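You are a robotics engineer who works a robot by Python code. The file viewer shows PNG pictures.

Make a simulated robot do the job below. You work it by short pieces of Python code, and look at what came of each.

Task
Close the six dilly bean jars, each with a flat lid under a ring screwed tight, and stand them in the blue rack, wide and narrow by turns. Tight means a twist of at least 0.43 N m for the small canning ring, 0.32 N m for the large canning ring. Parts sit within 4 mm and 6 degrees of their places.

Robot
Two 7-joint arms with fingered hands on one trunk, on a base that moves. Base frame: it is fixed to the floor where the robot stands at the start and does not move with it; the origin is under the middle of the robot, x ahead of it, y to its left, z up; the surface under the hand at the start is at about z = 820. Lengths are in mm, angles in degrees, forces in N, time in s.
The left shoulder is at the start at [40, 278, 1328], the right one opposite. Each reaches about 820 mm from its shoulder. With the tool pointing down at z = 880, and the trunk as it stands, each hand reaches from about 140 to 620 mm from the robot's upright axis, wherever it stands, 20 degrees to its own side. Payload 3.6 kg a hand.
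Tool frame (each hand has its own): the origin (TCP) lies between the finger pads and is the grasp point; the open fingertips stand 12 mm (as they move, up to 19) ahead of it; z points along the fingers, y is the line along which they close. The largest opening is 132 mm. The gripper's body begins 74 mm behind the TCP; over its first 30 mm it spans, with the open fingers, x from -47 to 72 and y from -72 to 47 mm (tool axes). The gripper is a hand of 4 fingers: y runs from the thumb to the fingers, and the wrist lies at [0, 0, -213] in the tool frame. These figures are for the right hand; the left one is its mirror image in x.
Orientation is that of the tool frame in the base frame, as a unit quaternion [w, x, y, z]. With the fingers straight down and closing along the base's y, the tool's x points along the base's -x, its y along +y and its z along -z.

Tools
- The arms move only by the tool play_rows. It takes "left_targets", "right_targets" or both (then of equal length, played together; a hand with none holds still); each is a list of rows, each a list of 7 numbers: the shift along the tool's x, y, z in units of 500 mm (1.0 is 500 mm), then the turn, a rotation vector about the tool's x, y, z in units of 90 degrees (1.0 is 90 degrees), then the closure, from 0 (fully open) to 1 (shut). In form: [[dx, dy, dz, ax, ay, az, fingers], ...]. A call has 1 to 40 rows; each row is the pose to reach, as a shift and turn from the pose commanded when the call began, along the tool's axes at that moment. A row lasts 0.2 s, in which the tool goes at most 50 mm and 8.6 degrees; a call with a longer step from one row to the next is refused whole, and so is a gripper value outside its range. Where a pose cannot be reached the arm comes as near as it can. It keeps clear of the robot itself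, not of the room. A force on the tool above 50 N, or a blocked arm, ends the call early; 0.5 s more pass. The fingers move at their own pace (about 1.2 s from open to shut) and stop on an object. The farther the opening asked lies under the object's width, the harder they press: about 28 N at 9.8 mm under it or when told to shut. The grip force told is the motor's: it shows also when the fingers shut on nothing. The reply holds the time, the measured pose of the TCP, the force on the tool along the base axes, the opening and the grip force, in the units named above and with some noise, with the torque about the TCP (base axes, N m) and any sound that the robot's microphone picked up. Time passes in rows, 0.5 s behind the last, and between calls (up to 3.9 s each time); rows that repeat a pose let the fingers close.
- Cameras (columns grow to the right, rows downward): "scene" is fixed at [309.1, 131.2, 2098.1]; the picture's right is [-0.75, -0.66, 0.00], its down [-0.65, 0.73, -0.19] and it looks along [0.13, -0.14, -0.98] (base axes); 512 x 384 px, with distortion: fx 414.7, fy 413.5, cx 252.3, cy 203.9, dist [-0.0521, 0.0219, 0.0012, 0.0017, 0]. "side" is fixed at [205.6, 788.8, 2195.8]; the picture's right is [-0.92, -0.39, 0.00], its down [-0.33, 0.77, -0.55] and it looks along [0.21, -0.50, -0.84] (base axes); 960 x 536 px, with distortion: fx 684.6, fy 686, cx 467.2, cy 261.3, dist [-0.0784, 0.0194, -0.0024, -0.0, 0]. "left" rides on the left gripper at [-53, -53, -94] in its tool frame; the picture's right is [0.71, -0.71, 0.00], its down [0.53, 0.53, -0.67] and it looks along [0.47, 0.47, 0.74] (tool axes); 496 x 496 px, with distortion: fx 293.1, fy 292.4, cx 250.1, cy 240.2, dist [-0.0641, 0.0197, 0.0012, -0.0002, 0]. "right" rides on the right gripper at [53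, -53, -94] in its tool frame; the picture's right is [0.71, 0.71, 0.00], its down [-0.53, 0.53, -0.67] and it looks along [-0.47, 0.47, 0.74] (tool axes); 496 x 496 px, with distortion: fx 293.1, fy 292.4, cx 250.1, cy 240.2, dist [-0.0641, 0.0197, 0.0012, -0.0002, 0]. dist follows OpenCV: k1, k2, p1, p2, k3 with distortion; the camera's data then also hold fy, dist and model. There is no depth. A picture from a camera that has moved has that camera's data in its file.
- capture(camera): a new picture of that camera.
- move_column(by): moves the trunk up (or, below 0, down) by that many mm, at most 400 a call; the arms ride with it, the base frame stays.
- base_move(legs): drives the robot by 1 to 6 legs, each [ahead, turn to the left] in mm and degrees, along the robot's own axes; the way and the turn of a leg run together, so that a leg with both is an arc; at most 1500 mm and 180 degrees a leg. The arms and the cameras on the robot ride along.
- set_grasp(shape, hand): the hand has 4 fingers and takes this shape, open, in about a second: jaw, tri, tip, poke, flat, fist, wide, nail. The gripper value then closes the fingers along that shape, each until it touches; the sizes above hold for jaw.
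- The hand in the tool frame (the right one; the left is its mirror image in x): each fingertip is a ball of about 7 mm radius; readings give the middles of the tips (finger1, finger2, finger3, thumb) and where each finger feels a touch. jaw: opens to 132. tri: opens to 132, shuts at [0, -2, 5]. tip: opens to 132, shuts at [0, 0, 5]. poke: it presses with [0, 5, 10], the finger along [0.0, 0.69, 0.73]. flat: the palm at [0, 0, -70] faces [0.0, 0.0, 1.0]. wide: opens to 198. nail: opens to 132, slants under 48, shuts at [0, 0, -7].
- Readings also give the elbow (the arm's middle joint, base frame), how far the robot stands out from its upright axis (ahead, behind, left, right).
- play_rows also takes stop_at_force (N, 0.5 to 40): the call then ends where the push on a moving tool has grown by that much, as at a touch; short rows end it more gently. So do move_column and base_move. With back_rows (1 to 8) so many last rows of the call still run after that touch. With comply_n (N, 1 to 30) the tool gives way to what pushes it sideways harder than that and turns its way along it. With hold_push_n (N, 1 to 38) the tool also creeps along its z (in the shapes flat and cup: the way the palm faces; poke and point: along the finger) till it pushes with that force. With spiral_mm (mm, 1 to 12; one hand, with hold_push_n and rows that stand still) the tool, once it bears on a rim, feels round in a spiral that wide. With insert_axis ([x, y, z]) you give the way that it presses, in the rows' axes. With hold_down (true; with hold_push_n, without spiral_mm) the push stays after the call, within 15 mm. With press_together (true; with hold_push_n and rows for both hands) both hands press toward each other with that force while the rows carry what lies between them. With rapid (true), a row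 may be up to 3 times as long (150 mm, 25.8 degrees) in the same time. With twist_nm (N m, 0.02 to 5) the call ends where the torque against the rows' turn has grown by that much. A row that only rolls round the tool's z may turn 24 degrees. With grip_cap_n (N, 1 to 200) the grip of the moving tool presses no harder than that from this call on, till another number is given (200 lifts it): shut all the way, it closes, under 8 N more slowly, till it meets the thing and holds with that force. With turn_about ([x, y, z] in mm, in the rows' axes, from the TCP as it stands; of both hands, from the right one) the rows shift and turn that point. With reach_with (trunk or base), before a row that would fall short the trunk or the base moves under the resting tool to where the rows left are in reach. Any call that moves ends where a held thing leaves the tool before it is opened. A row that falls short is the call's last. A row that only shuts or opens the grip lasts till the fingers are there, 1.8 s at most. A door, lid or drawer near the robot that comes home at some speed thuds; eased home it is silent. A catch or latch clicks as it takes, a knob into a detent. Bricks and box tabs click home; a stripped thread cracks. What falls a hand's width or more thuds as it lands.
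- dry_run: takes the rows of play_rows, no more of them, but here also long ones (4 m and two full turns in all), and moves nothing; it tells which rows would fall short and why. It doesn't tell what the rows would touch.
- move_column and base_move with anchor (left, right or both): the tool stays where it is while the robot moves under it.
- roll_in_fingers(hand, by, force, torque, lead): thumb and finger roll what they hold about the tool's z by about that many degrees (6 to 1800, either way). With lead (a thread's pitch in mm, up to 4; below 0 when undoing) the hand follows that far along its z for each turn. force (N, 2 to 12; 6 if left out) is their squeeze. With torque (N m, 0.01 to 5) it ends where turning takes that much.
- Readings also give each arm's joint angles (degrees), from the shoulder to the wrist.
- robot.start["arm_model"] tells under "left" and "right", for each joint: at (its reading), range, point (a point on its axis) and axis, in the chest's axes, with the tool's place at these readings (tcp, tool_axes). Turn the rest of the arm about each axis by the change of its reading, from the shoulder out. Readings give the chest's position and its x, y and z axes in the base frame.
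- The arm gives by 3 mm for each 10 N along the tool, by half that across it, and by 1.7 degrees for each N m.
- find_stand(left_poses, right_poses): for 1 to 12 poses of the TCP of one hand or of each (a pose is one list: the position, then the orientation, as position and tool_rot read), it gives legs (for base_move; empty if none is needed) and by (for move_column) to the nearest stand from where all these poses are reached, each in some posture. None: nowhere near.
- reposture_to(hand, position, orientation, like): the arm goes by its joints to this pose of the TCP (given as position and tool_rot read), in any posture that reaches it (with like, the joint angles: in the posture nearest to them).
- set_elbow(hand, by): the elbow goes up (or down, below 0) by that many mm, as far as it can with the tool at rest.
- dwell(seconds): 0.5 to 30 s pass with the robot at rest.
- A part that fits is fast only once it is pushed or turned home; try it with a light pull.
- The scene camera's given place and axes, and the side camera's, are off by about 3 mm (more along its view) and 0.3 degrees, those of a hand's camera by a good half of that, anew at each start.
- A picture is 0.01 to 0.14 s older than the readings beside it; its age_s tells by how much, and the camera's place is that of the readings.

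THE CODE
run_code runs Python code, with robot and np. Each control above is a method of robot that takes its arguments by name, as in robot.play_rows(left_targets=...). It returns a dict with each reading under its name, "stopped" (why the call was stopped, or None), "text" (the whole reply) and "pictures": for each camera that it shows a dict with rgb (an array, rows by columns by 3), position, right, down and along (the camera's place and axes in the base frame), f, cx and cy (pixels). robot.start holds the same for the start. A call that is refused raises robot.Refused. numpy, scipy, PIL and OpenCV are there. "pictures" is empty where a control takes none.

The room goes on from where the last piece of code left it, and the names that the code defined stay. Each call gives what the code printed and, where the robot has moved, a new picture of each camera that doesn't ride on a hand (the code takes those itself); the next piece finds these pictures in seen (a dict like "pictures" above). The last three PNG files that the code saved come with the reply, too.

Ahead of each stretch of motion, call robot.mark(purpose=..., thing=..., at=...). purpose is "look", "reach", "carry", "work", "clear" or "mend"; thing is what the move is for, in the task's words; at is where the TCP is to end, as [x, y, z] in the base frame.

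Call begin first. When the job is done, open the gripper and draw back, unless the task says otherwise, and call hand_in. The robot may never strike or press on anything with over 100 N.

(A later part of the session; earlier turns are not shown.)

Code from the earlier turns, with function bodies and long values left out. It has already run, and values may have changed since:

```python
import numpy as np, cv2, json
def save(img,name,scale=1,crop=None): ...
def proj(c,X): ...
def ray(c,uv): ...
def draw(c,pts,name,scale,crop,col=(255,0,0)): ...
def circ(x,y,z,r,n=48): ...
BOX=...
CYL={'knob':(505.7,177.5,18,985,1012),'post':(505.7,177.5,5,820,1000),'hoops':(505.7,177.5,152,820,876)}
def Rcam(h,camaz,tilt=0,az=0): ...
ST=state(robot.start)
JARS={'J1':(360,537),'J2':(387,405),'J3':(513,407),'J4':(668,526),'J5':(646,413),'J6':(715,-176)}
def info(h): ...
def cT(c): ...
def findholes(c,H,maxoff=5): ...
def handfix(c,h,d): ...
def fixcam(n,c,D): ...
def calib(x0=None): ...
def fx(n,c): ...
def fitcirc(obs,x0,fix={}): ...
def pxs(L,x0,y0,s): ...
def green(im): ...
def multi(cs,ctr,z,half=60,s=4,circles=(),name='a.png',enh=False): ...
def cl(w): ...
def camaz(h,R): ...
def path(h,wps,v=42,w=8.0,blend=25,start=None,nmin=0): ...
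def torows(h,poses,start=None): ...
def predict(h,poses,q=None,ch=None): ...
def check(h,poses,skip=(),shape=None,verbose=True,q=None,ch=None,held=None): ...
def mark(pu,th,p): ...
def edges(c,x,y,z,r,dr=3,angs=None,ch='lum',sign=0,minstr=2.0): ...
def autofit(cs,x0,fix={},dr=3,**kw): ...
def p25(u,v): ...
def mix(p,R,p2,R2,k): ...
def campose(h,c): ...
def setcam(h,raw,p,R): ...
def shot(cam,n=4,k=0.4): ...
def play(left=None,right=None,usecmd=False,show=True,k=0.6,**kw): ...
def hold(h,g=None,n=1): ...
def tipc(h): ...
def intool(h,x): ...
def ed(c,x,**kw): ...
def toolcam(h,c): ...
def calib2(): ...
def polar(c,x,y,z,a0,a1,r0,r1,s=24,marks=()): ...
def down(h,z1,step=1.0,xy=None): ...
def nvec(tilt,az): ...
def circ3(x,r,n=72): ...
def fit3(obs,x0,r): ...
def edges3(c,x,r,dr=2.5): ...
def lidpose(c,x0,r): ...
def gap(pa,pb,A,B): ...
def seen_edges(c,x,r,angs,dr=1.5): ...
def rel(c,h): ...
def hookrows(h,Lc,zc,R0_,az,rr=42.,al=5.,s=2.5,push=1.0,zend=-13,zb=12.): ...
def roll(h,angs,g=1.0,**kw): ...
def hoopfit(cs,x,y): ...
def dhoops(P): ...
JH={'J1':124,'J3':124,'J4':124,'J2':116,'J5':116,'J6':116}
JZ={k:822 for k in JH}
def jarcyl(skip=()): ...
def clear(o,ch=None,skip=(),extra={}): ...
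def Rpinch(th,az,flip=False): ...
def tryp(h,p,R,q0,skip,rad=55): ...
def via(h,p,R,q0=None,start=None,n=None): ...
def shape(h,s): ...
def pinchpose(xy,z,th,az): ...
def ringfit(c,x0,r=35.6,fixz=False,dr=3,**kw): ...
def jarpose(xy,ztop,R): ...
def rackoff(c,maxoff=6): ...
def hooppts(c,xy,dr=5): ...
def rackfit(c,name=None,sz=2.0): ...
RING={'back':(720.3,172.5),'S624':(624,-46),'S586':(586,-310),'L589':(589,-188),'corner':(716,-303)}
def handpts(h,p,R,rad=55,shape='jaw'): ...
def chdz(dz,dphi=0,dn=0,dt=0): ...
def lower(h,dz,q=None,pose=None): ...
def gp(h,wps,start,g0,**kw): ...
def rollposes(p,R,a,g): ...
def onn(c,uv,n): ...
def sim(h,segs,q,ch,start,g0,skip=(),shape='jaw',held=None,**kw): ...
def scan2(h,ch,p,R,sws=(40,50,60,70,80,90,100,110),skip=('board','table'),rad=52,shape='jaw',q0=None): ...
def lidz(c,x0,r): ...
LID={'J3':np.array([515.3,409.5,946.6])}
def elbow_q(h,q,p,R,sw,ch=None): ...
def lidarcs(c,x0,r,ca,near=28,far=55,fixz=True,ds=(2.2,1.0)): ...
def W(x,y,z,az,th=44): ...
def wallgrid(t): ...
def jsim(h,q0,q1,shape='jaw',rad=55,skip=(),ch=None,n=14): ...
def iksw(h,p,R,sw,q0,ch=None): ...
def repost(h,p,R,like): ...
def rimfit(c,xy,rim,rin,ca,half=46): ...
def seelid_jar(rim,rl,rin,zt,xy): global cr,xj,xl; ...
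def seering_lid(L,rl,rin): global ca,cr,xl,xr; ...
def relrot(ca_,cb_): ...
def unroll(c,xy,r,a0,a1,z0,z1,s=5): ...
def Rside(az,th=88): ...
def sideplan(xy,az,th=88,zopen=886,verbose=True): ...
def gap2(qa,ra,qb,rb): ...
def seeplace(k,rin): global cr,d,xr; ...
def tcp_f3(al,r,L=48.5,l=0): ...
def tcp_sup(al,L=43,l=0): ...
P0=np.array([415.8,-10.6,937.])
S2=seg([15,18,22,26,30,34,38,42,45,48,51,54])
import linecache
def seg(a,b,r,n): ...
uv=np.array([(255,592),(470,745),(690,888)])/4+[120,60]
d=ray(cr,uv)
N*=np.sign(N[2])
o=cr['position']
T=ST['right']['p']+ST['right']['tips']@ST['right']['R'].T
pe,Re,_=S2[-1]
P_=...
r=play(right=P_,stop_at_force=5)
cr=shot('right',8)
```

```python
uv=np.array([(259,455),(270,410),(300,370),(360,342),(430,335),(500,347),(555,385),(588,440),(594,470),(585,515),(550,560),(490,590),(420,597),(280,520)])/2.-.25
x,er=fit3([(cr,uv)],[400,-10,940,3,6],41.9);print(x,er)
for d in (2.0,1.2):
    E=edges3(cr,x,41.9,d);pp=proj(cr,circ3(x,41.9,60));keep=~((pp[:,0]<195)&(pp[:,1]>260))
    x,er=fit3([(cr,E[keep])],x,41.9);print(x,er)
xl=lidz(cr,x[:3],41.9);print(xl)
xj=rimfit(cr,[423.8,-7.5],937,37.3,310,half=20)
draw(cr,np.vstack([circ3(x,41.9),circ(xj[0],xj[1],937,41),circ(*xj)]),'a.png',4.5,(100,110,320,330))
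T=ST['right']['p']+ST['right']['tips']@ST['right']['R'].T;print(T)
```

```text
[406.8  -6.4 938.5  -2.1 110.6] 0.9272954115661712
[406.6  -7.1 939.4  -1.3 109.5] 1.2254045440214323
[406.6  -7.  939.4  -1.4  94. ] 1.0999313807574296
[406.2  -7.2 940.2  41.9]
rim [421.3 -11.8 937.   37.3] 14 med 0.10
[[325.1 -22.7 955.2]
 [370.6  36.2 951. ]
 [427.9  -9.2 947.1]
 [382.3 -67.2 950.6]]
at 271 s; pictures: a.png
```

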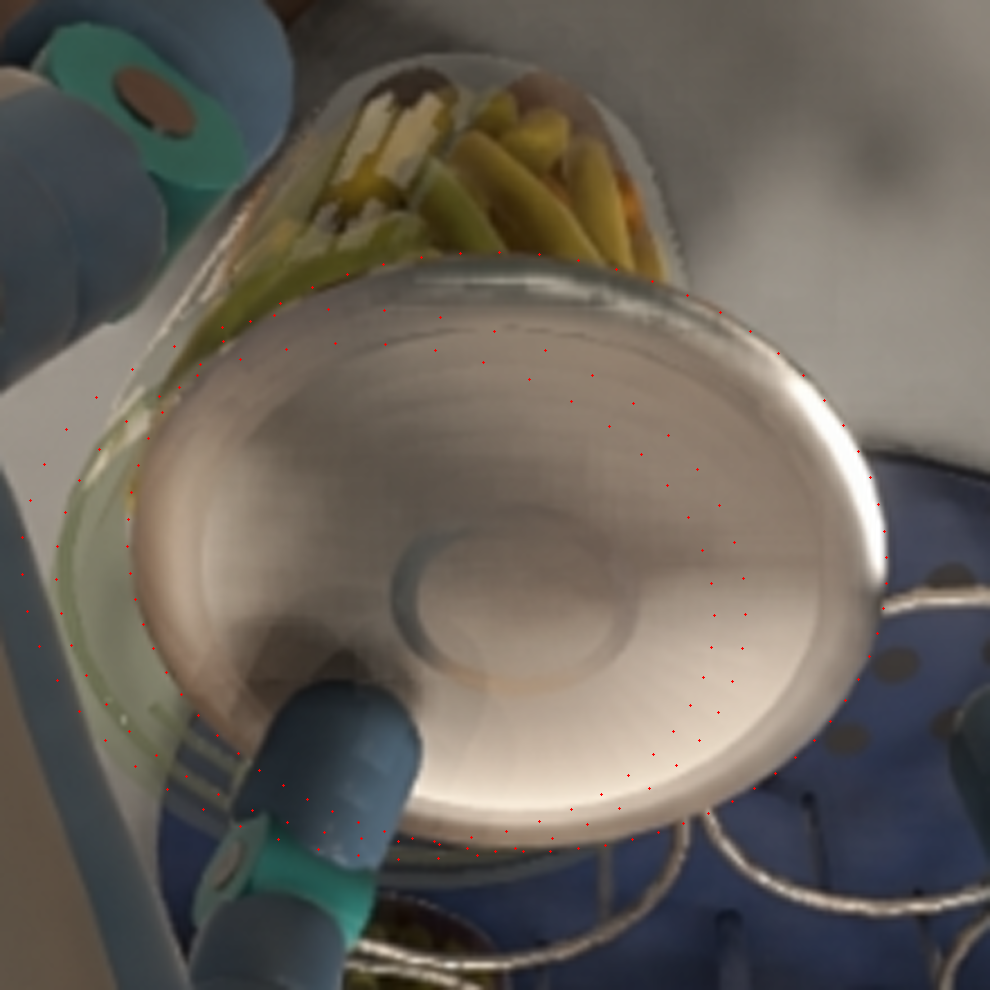

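```python
JARS['J6']=np.array([423.8,-7.5]) if not isinstance(JARS['J6'],tuple) else (423.8,-7.5)
Rv=Rcam('right',232)
p=ST['right']['p']
P_=path('right',[(p+[0,0,9],None,cl(100)),([400,-11,966],Rcam('right',232,2,186),cl(125)),([421.5,-7.6,962],Rv,0),([422.5,-7.5,944.2],Rv,0)],v=14,blend=3)
print(np.array([x[0] for x in P_]))
pr=check('right',P_)
mark('mend','large flat lid',P_[-1][0])
r=play(right=P_,stop_at_force=6)
cr=shot('right',8)
xl=lidz(cr,[406.5,-7,939.5],41.9);print(xl,intool('right',xl),tipc('right'))
draw(cr,np.vstack([circ(*xl),circ(423.8,-7.5,937,41),circ(423.8,-7.5,937,37.3)]),'a.png',3,(90,60,420,330))
```

```text
[[377.1 -15.5 962.3]
 [386.7 -13.6 965.8]
 [399.  -11.2 965.8]
 [411.2  -9.2 963.9]
 [421.5  -7.6 958.6]
 [422.2  -7.5 949. ]
 [422.5  -7.5 944.2]]
right 7 rows; end q [ 17.8  67.  -27.2 136.7  68.6 -99.2 -30. ] sw 74 lim 0 err 0.000 [(4, ('fing', 'J6'), 0), (56, ('elbow', 'wallR'), 0), (64, ('upper', 'wallR'), 0), (68, ('fore0', 'wallR'), 0), (69, ('fing', 'hoops'), 6)]
t=274.3   {"right joints allow a turn about the tool's z of": [210.0, -150.0]}
   off [ 0.4 -0.2 -0.5] right p [422.7  -7.6 943.9] tilt 0.2 q [ 20.   69.8 -30.2 136.7  70.2 -96.3 -29.1] sw 78 w 132.1 g 0.0 F [-0.  -1.1 -0.1] M [0.01 0.01 0.02] [(20, 'fing', 'J6'), (67, 'elbow', 'wallR')]
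[406.5  -6.6 939.6  41.9] [15.7  2.8  4.2] [-0.3 -1.  73.3  4.9]
at 274 s; pictures: scene, side, a.png
```

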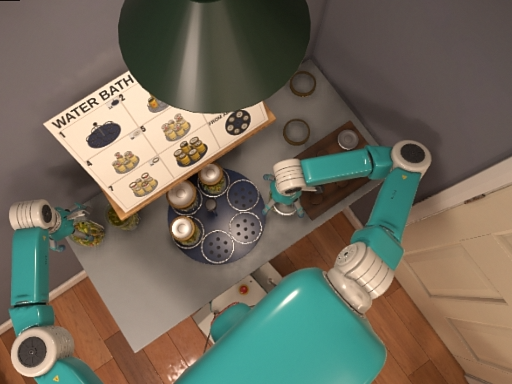

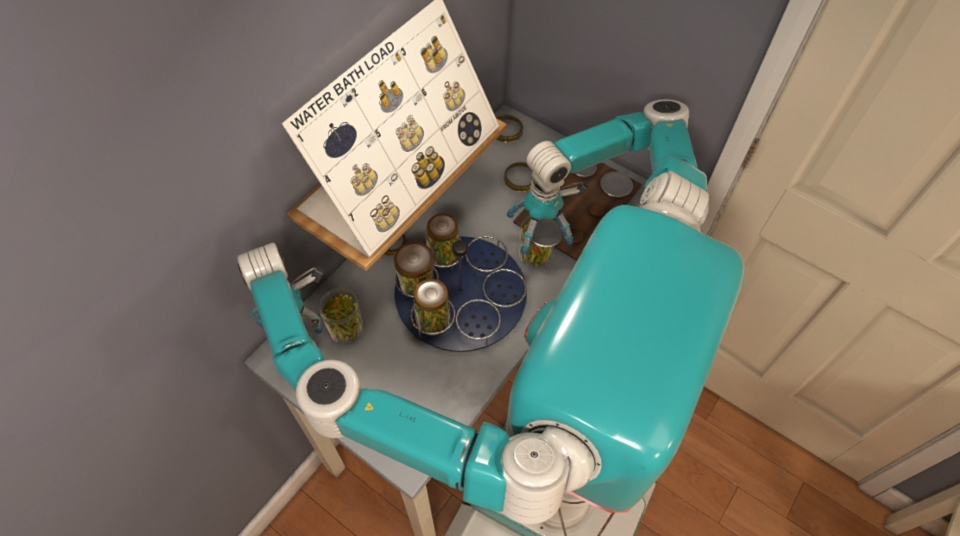

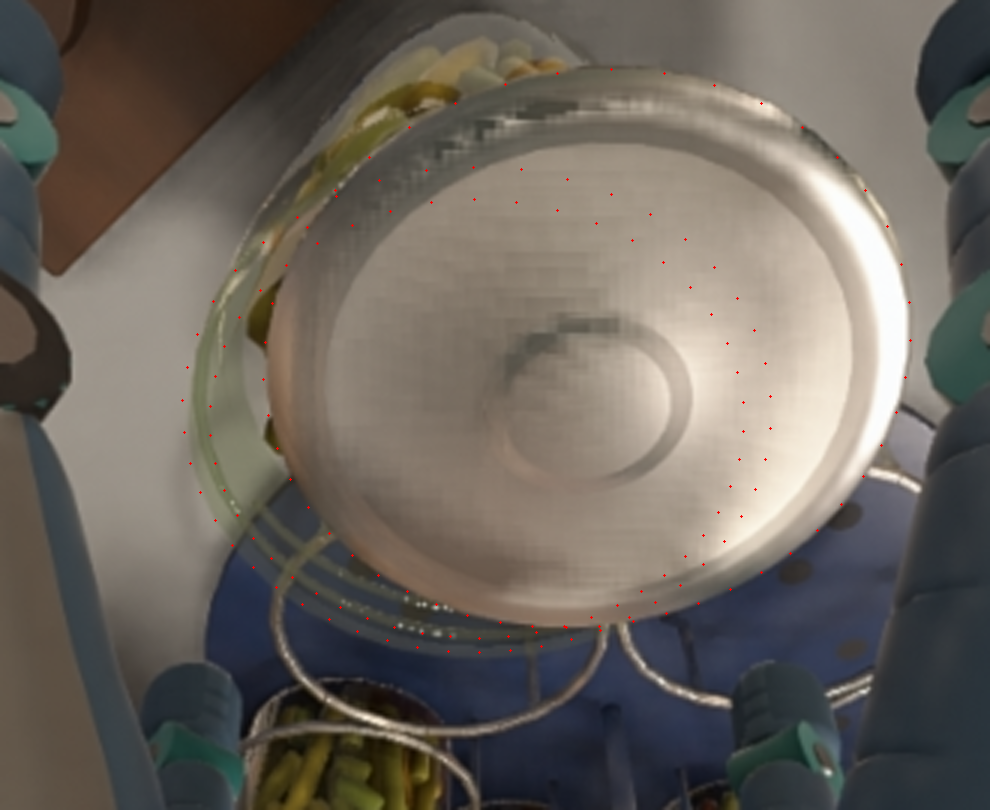

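```python
save(polar(cr,423.8,-7.5,937,270,450,31,47,s=36),'b.png',1.2)
print(rimfit(cr,[423.8,-7.5],937,37.3,330,half=35))
```

```text
rim [424.  -10.5 937.   37.3] 23 med 0.70
[424.  -10.5 937.   37.3]
at 274 s; pictures: b.png
```

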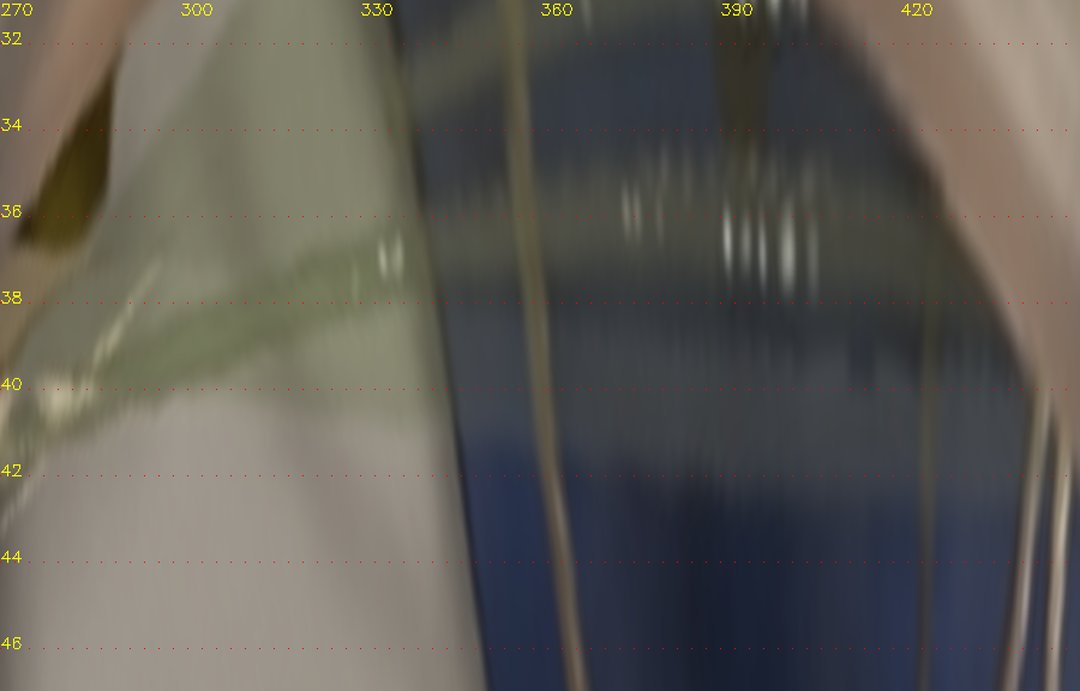

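```python
pt=np.array([424.5,-6.6,943.9])
ws=[124,119,114,109,104,99,94,89,85,85]
p=ST['right']['p']
P_=[(p+(pt-p)*min(1,(i+1)/3),Rv,cl(w)) for i,w in enumerate(ws)]
mark('mend','large flat lid',pt)
r=play(right=P_)
cr=shot('right',8)
xl=lidz(cr,[424,-7,939.5],41.9);print(xl,intool('right',xl),tipc('right'));print({k:v for k,v in r.items() if 'touch' in k})
draw(cr,np.vstack([circ(*xl)]),'a.png',3,(90,60,420,330))
```

```text
t=277.8   {'left_mean force': [-0.18, 0.19, -0.03], 'right_mean force': [-0.33, 0.18, -0.08], "right joints allow a turn about the tool's z of": [210.0, -150.0]}
   off [ 1.9 -0.3  0.1] right p [425.7  -6.8 944. ] tilt 0.2 q [ 20.6  69.5 -30.3 136.2  70.3 -96.6 -29.2] sw 77 w 85.1 g 0.1 F [-0.5 -0.6  0.2] M [0.01 0.   0.03] [(-2, 'fing', 'J6'), (68, 'elbow', 'wallR')]
[425.7  -7.1 938.9  41.9] [ 0.4 -0.2  4.7] [-0.1 -0.4 49.4  6. ]
{}
at 278 s; pictures: scene, side, a.png
```

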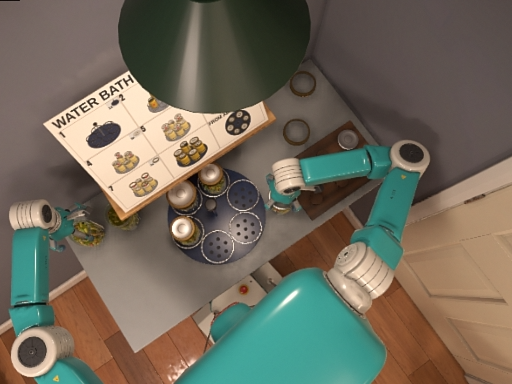

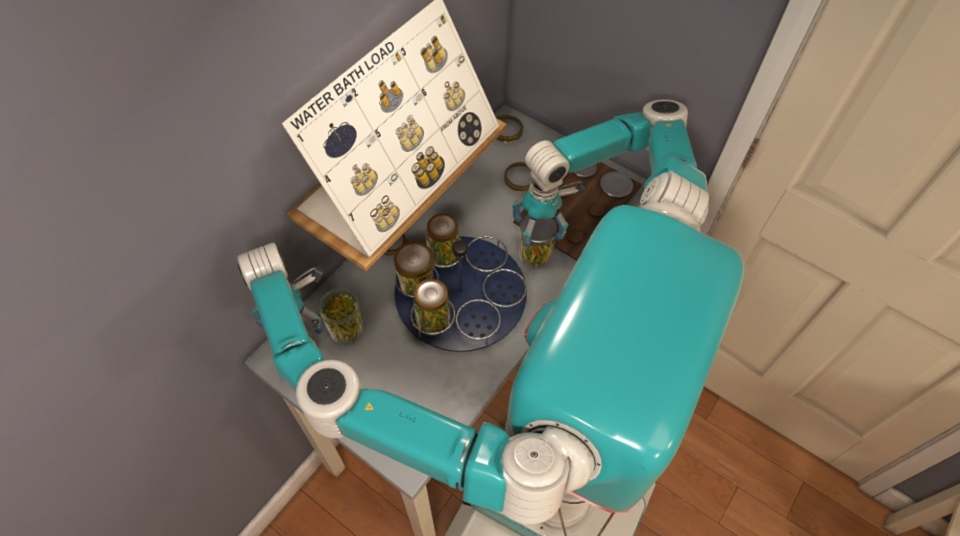

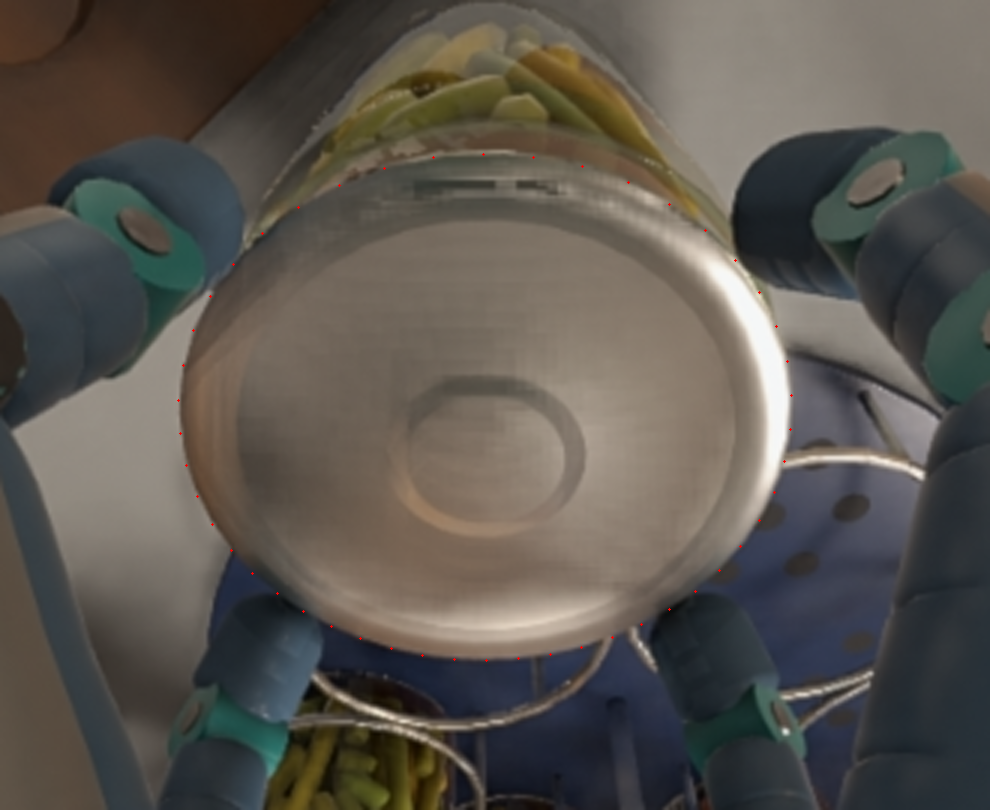

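```python
a=polar(cr,xl[0],xl[1],937,232-90,232+90,38,54,s=30)
save(np.vstack([a,a[:,::-1]]),'b.png',1.1)
print(ST['right']['pm'],ST['right']['p'])
```

```text
[426.4  -6.9 944. ] [426.   -6.8 943.7]
at 278 s; pictures: b.png
```

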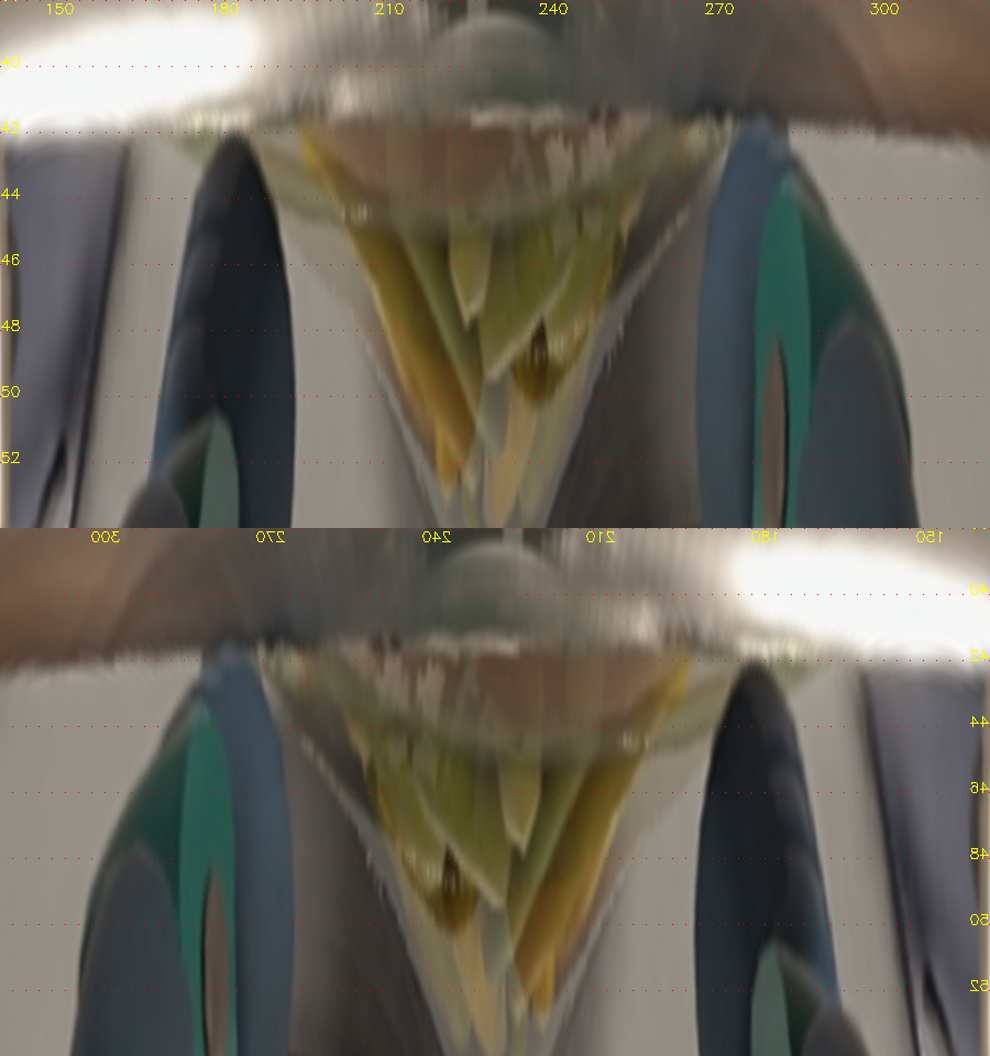

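```python
print(RING,LID,CYL,JARS,JH,JZ,BOX)
ks=sorted([k for k in linecache.cache if k.startswith('code')],key=lambda s:int(s[4:]))
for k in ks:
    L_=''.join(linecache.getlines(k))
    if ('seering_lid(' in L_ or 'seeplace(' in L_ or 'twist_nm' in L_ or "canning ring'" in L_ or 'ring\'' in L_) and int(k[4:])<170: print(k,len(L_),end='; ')
```

```text
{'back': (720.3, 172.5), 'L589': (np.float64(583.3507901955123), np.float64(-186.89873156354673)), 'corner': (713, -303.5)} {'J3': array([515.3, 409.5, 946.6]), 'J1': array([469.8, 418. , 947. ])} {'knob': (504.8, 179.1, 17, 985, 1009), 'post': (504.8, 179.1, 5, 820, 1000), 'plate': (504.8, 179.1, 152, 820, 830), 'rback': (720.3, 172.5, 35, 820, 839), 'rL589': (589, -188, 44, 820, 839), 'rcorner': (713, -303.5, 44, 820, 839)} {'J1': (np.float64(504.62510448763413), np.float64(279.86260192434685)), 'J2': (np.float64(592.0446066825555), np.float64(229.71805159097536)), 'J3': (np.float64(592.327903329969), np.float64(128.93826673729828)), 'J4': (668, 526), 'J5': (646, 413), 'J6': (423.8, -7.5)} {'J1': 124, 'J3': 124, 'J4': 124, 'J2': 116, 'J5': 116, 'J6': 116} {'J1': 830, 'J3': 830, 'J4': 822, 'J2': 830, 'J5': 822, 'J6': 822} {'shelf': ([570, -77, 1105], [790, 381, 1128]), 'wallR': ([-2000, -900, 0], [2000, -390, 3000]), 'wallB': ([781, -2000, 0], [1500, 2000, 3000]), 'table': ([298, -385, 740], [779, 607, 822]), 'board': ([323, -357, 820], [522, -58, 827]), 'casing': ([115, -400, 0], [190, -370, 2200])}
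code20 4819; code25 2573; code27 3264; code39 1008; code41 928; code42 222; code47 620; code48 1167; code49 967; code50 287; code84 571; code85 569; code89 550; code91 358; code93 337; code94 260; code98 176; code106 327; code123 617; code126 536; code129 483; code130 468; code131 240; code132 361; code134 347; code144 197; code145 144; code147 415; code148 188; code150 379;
at 278 s; pictures: none, as the robot has not moved
```

```python
p=ST['right']['p'].copy();pn=p+[-1.35,.55,0]
V0=[(pn,Rv,cl(85)),(pn,Rv,cl(85)),(pn,Rv,cl(90)),(pn,Rv,cl(97))]
V1=gp('right',[(pn+[0,0,26],Rv,None)],(pn,Rv),cl(97),v=14)
mark('clear','large flat lid',pn+[0,0,26])
play(right=V0+V1)
cr=shot('right',8)
xl=lidz(cr,[424.5,-6.8,939.2],41.9);print(xl,ST['right']['p'])
a=polar(cr,xl[0],xl[1],937,232-90,232+90,38,54,s=30)
save(np.vstack([a,a[:,::-1]]),'b.png',1.1)
draw(cr,np.vstack([circ(*xl)]),'a.png',3.5,(110,50,400,300))
```

```text
t=280.3   {"right joints allow a turn about the tool's z of": [200.0, -150.0]}
   off [-0.5  0.6  1.4] right p [424.4  -5.9 970.5] tilt 0.2 q [ 23.   71.1 -27.8 138.5  74.8 -98.9 -26.6] sw 77 w 96.4 g 0.1 F [-0.5 -0.2 -0.2] M [-0.02  0.    0.03] [(21, 'fing', 'J6'), (66, 'elbow', 'wallR')]
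[425.7  -6.6 939.7  41.9] [424.   -6.1 970.5]
at 280 s; pictures: scene, side, b.png, a.png
```

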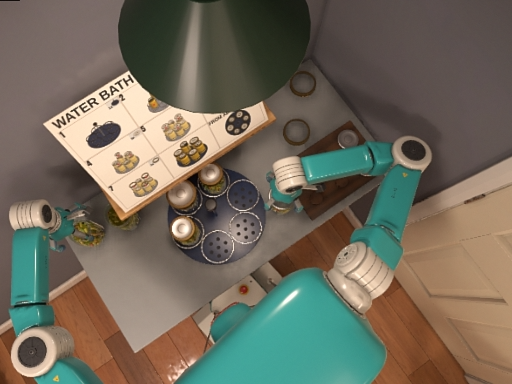

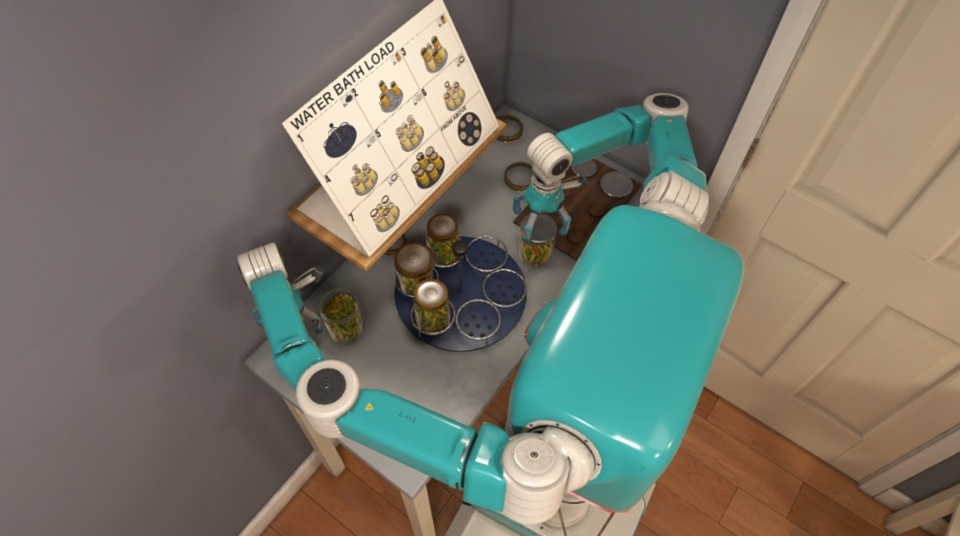

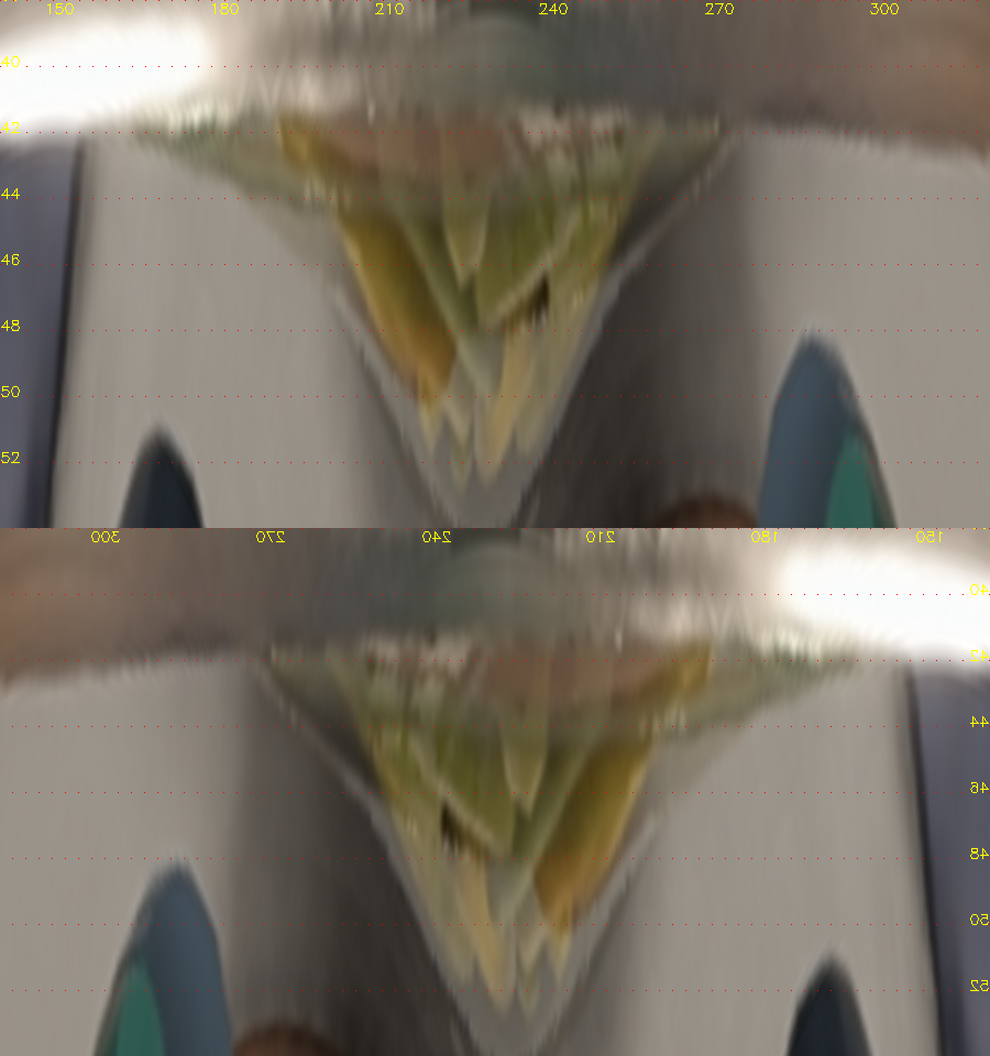

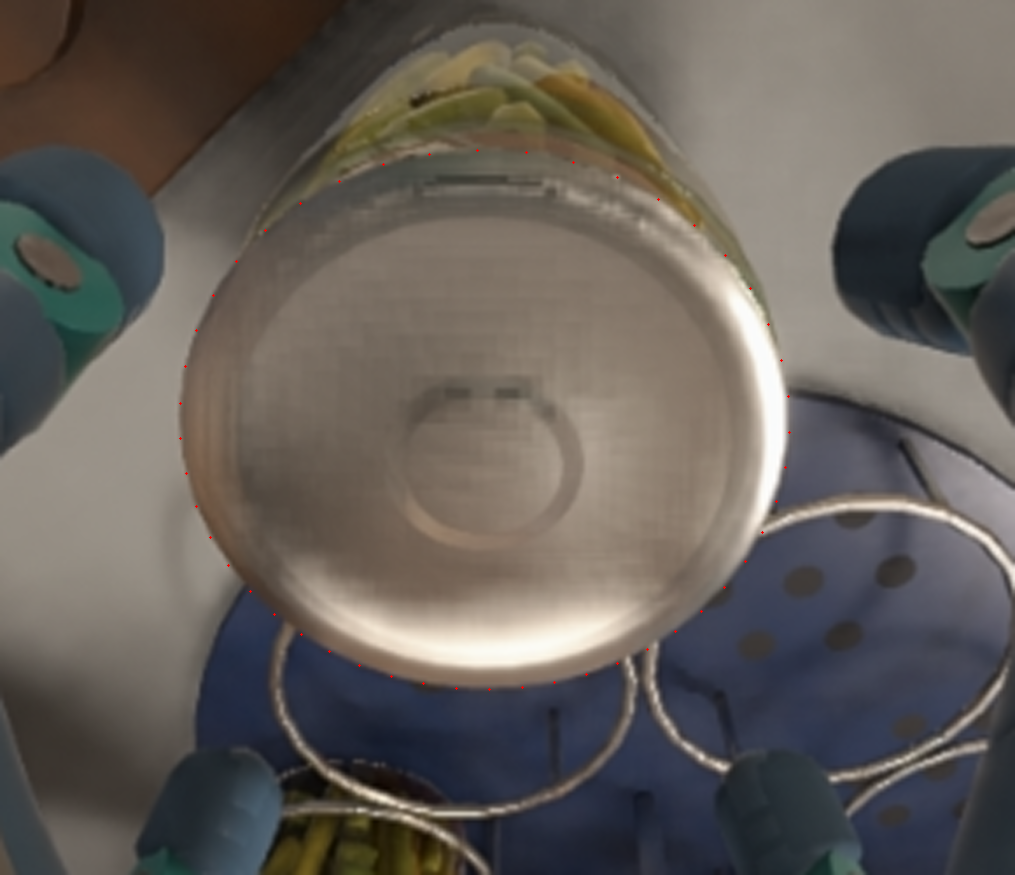

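```python
LID['J6']=np.array([425.7,-6.6,939.4]);JC6=np.array([424.5,-6.3])
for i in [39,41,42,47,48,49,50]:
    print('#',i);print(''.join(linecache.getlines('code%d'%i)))
for cz in (250,275,295,320):
    p=ST['right']['p']
    T1=path('right',[([470,-60,972],Rcam('right',232+(cz-232)*.35),cl(104)),([560,-165,915],Rcam('right',232+(cz-232)*.9),None),([583.4,-186.9,875],Rcam('right',cz),None)],blend=16)
    B=check('right',T1)
    sim('right',[([583.4,-186.9,835],Rcam('right',cz),None)],B[-1][0],ST['ch'],T1[-1][:2],cl(104),skip=('table','rL589'))
```

```text
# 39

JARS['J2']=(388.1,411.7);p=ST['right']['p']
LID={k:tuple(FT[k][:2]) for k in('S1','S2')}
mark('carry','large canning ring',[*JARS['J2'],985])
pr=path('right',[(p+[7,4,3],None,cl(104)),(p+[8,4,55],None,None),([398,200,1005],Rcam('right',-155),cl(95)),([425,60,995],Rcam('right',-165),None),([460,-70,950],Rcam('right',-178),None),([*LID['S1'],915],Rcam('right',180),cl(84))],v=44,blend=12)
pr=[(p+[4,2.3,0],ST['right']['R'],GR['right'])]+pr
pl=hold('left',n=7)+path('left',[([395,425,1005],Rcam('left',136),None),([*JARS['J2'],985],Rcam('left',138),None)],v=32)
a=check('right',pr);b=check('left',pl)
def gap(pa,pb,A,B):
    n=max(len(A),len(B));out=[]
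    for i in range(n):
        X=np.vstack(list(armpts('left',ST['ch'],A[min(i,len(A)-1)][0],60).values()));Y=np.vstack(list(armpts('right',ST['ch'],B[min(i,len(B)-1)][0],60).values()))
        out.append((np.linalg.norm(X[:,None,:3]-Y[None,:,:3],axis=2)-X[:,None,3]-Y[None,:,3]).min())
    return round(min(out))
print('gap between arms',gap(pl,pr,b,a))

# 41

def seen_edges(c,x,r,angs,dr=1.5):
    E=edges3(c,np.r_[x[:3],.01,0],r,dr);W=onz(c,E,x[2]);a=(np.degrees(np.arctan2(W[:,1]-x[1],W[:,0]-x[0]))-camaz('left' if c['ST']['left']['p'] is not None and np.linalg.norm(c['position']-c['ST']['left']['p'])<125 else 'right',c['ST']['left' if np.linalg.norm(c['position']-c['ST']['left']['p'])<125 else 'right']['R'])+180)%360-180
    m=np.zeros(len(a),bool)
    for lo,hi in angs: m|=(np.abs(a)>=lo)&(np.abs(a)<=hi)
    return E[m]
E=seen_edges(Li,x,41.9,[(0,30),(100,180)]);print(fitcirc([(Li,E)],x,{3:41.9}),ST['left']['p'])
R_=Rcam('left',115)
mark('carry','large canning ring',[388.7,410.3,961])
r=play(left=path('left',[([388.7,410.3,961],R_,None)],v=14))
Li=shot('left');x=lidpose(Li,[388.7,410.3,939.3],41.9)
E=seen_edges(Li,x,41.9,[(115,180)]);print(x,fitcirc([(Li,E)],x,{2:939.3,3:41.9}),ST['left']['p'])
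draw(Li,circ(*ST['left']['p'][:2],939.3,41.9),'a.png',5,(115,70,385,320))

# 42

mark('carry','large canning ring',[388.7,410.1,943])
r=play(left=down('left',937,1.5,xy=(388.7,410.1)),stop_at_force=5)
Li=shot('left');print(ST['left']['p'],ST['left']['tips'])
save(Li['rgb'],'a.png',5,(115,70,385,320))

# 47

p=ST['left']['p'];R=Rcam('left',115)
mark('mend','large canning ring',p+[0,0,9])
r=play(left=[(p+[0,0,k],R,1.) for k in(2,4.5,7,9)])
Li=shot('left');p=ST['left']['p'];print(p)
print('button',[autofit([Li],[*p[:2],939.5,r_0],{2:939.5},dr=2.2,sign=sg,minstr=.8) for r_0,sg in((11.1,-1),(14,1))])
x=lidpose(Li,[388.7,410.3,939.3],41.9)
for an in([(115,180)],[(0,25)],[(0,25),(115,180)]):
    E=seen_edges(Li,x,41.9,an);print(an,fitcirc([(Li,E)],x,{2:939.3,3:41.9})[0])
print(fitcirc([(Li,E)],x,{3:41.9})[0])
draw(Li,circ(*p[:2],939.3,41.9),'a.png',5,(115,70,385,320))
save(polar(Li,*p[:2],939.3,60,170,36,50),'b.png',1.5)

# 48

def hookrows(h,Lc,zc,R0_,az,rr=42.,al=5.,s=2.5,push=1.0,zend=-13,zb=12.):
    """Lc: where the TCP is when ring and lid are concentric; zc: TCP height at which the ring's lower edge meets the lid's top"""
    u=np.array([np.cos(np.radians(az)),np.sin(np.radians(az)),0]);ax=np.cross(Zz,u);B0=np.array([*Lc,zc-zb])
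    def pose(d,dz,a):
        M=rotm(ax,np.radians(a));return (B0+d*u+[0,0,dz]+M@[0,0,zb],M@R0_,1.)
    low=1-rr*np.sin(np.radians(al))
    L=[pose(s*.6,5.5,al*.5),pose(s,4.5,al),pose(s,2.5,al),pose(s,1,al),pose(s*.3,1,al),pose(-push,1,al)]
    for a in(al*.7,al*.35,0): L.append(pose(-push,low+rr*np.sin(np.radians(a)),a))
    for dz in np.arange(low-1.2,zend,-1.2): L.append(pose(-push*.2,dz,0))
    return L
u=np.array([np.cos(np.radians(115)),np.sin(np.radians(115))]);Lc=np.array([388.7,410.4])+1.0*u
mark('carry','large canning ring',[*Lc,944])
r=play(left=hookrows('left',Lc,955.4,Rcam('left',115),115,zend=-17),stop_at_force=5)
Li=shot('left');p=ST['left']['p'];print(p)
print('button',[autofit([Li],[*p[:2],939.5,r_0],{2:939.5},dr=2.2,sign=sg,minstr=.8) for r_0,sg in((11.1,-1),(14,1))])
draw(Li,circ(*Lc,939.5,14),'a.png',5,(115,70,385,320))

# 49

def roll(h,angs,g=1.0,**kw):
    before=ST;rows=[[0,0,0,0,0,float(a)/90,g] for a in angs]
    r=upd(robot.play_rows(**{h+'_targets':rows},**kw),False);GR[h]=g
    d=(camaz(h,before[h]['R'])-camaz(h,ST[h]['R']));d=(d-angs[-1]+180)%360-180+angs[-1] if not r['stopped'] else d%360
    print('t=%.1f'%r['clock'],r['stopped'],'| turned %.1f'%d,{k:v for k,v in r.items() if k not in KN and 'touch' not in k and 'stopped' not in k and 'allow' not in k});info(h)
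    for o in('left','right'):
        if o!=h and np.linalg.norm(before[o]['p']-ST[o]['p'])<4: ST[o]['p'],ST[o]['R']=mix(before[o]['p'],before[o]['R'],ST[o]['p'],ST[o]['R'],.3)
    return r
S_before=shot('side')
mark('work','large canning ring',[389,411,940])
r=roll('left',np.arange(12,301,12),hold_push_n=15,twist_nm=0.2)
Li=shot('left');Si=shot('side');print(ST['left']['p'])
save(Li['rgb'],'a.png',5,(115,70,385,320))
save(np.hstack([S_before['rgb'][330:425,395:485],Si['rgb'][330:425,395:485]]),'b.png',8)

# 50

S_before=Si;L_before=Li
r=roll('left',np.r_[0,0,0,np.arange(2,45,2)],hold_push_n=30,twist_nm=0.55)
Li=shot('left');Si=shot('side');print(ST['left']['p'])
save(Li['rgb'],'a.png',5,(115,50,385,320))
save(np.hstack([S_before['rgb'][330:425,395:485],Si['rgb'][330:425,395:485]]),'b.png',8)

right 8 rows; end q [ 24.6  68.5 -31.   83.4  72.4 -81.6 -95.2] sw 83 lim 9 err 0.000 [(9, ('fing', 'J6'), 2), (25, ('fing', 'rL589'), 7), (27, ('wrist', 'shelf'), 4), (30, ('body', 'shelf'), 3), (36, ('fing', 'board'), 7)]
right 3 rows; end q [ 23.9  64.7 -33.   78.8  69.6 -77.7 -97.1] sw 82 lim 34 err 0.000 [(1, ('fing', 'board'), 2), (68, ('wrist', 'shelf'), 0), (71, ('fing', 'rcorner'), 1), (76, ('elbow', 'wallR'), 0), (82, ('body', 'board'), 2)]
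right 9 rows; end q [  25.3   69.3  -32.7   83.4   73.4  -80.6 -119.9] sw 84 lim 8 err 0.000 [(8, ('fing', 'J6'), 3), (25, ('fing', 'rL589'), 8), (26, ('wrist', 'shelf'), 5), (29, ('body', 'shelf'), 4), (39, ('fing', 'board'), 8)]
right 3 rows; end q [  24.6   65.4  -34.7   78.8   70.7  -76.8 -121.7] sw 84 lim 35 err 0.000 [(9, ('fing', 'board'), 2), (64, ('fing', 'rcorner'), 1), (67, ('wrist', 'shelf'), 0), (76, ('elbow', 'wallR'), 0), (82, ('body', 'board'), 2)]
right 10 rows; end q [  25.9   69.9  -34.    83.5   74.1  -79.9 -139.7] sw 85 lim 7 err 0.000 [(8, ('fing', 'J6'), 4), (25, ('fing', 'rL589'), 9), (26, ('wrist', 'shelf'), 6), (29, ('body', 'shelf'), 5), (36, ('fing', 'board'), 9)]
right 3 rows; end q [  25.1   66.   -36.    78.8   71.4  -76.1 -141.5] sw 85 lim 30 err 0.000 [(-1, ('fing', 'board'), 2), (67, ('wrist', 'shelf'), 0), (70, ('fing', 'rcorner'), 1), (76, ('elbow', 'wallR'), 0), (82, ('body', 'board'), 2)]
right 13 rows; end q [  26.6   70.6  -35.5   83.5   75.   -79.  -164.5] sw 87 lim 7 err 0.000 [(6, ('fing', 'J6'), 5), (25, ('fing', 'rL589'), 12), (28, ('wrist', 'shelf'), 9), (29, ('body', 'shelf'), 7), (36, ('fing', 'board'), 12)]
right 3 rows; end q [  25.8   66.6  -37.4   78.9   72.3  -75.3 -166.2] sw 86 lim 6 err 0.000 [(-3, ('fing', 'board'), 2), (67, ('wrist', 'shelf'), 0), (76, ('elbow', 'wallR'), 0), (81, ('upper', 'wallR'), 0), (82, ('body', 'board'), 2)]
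at 280 s; pictures: none, as the robot has not moved
```

```python
cz=277
T1=path('right',[([462,-62,974],Rcam('right',245),cl(104)),([505,-122,966],Rcam('right',258),None),([565,-175,915],Rcam('right',272),None),([583.4,-186.9,872],Rcam('right',cz),None)],blend=14)
B=check('right',T1)
mark('reach','large canning ring',[583.4,-186.9,835])
play(right=T1)
cr=shot('right',8);x,n_,e_=autofit([cr],[583.4,-186.9,838,35.6],{2:838},ch='rb',sign=1,dr=4);print(x,n_,e_)
x2,n_,e_=autofit([cr],x,{3:35.6},ch='rb',sign=1,dr=2);print(x2,n_,e_)
draw(cr,np.vstack([circ(*x),circ(x[0],x[1],822,43.5)]),'a.png',2,(0,0,496,496))
```

```text
right 9 rows; end q [  25.    68.8  -32.3   83.1   72.8  -80.6 -122.1] sw 84 lim 8 err 0.000 [(17, ('fing', 'J6'), 0), (22, ('fing', 'rL589'), 8), (35, ('fing', 'board'), 8), (37, ('wrist', 'shelf'), 5), (38, ('fing', 'table'), 8)]
t=282.6   {"right joints allow a turn about the tool's z of": [360.0, -50.0]}
   off [-0.7  0.6 -0.8] right p [ 583.  -186.6  871.5] tilt 0.1 q [  24.5   68.8  -31.7   83.6   72.5  -80.7 -121.9] sw 83 w 102.9 g 0.0 F [0.1 0.1 0.1] M [ 0.   -0.01  0.01] [(23, 'fing', 'rL589'), (36, 'fing', 'board')]
[ 587.8 -188.4  838.    36.1] [57] 0.3
[ 587.9 -189.4  839.6   35.6] [60] 0.4
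at 283 s; pictures: scene, side, a.png
```

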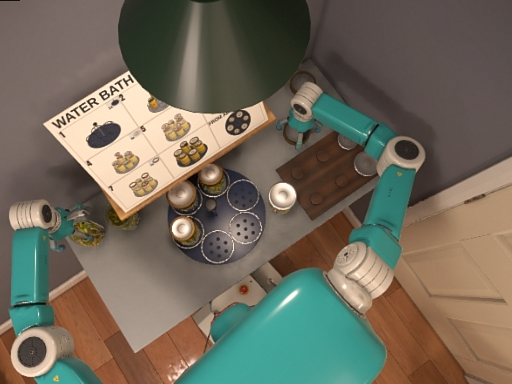

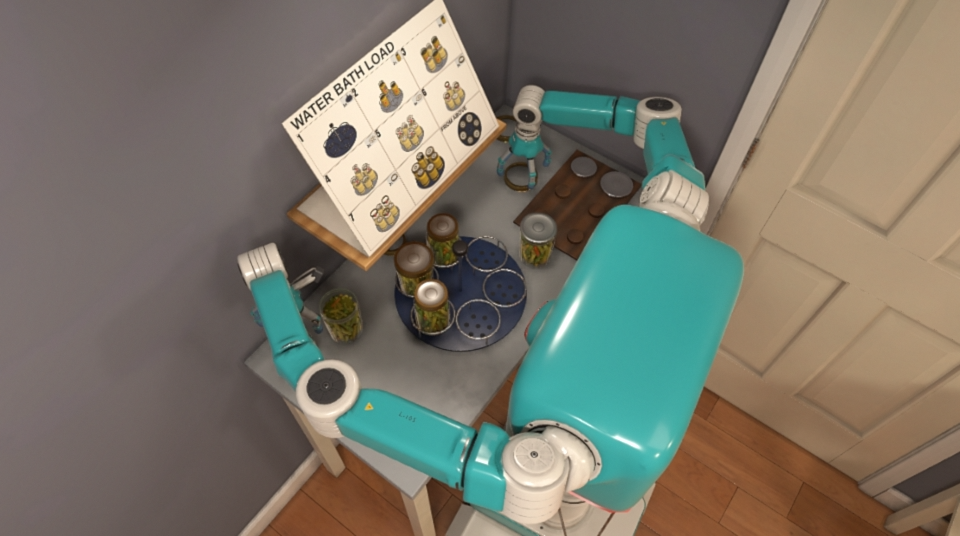

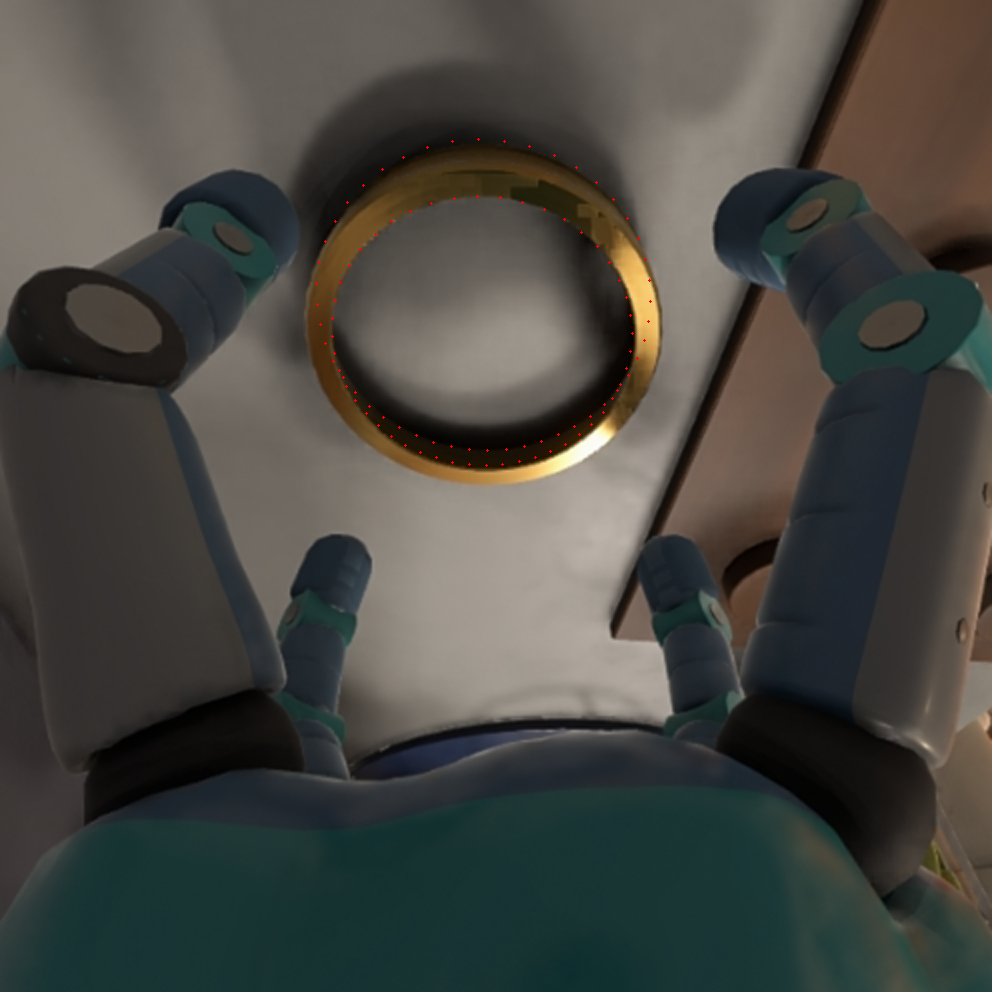

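```python
Rg=Rcam('right',cz);pg=np.array([587.8,-188.9,835.6])
T2=path('right',[(pg+[0,0,20],Rg,cl(104)),(pg+[0,0,.5],Rg,cl(104))],v=13,blend=4);check('right',T2,skip=('table','rL589'))
play(right=T2,stop_at_force=10)
cr=shot('right',8);x,n_,e_=autofit([cr],[*pg[:2],839,35.6],{3:35.6},ch='rb',sign=1);print(x,n_,e_,intool('right',x),tipc('right'))
x,n_,e_=autofit([cr],[*pg[:2],839,35.6],{2:838.5},ch='rb',sign=1);print(x,n_,e_,intool('right',x))
draw(cr,np.vstack([circ(*x),circ(x[0],x[1],822,43.5)]),'a.png',3,(90,40,420,330))
```

```text
right 5 rows; end q [  25.    64.6  -33.8   77.4   70.1  -77.5 -124.8] sw 83 lim 35 err 0.000 [(12, ('fing', 'board'), 4), (60, ('fing', 'rcorner'), 4), (67, ('wrist', 'shelf'), 0), (76, ('elbow', 'wallR'), 0), (83, ('upper', 'wallR'), 0)]
t=284.5   {"right joints allow a turn about the tool's z of": [360.0, -50.0]}
   off [ 1.5 -0.2 -0.2] right p [ 588.7 -189.   836. ] tilt 0.1 q [  25.1   64.7  -33.7   77.2   70.2  -77.7 -125. ] sw 83 w 102.9 g 0.1 F [ 0.2 -0.5  0.5] M [-0.    0.01  0.03] [(3, 'fing', 'table'), (5, 'fing', 'rL589')]
[ 588.1 -188.8  838.9   35.6] [57] 0.5 [ 0.   0.6 -2.9] [-0.7  0.7 58.7  5.3]
[ 588.  -188.4  838.5   35.8] [57] 0.5 [-0.2  0.8 -2.5]
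at 284 s; pictures: scene, side, a.png
```

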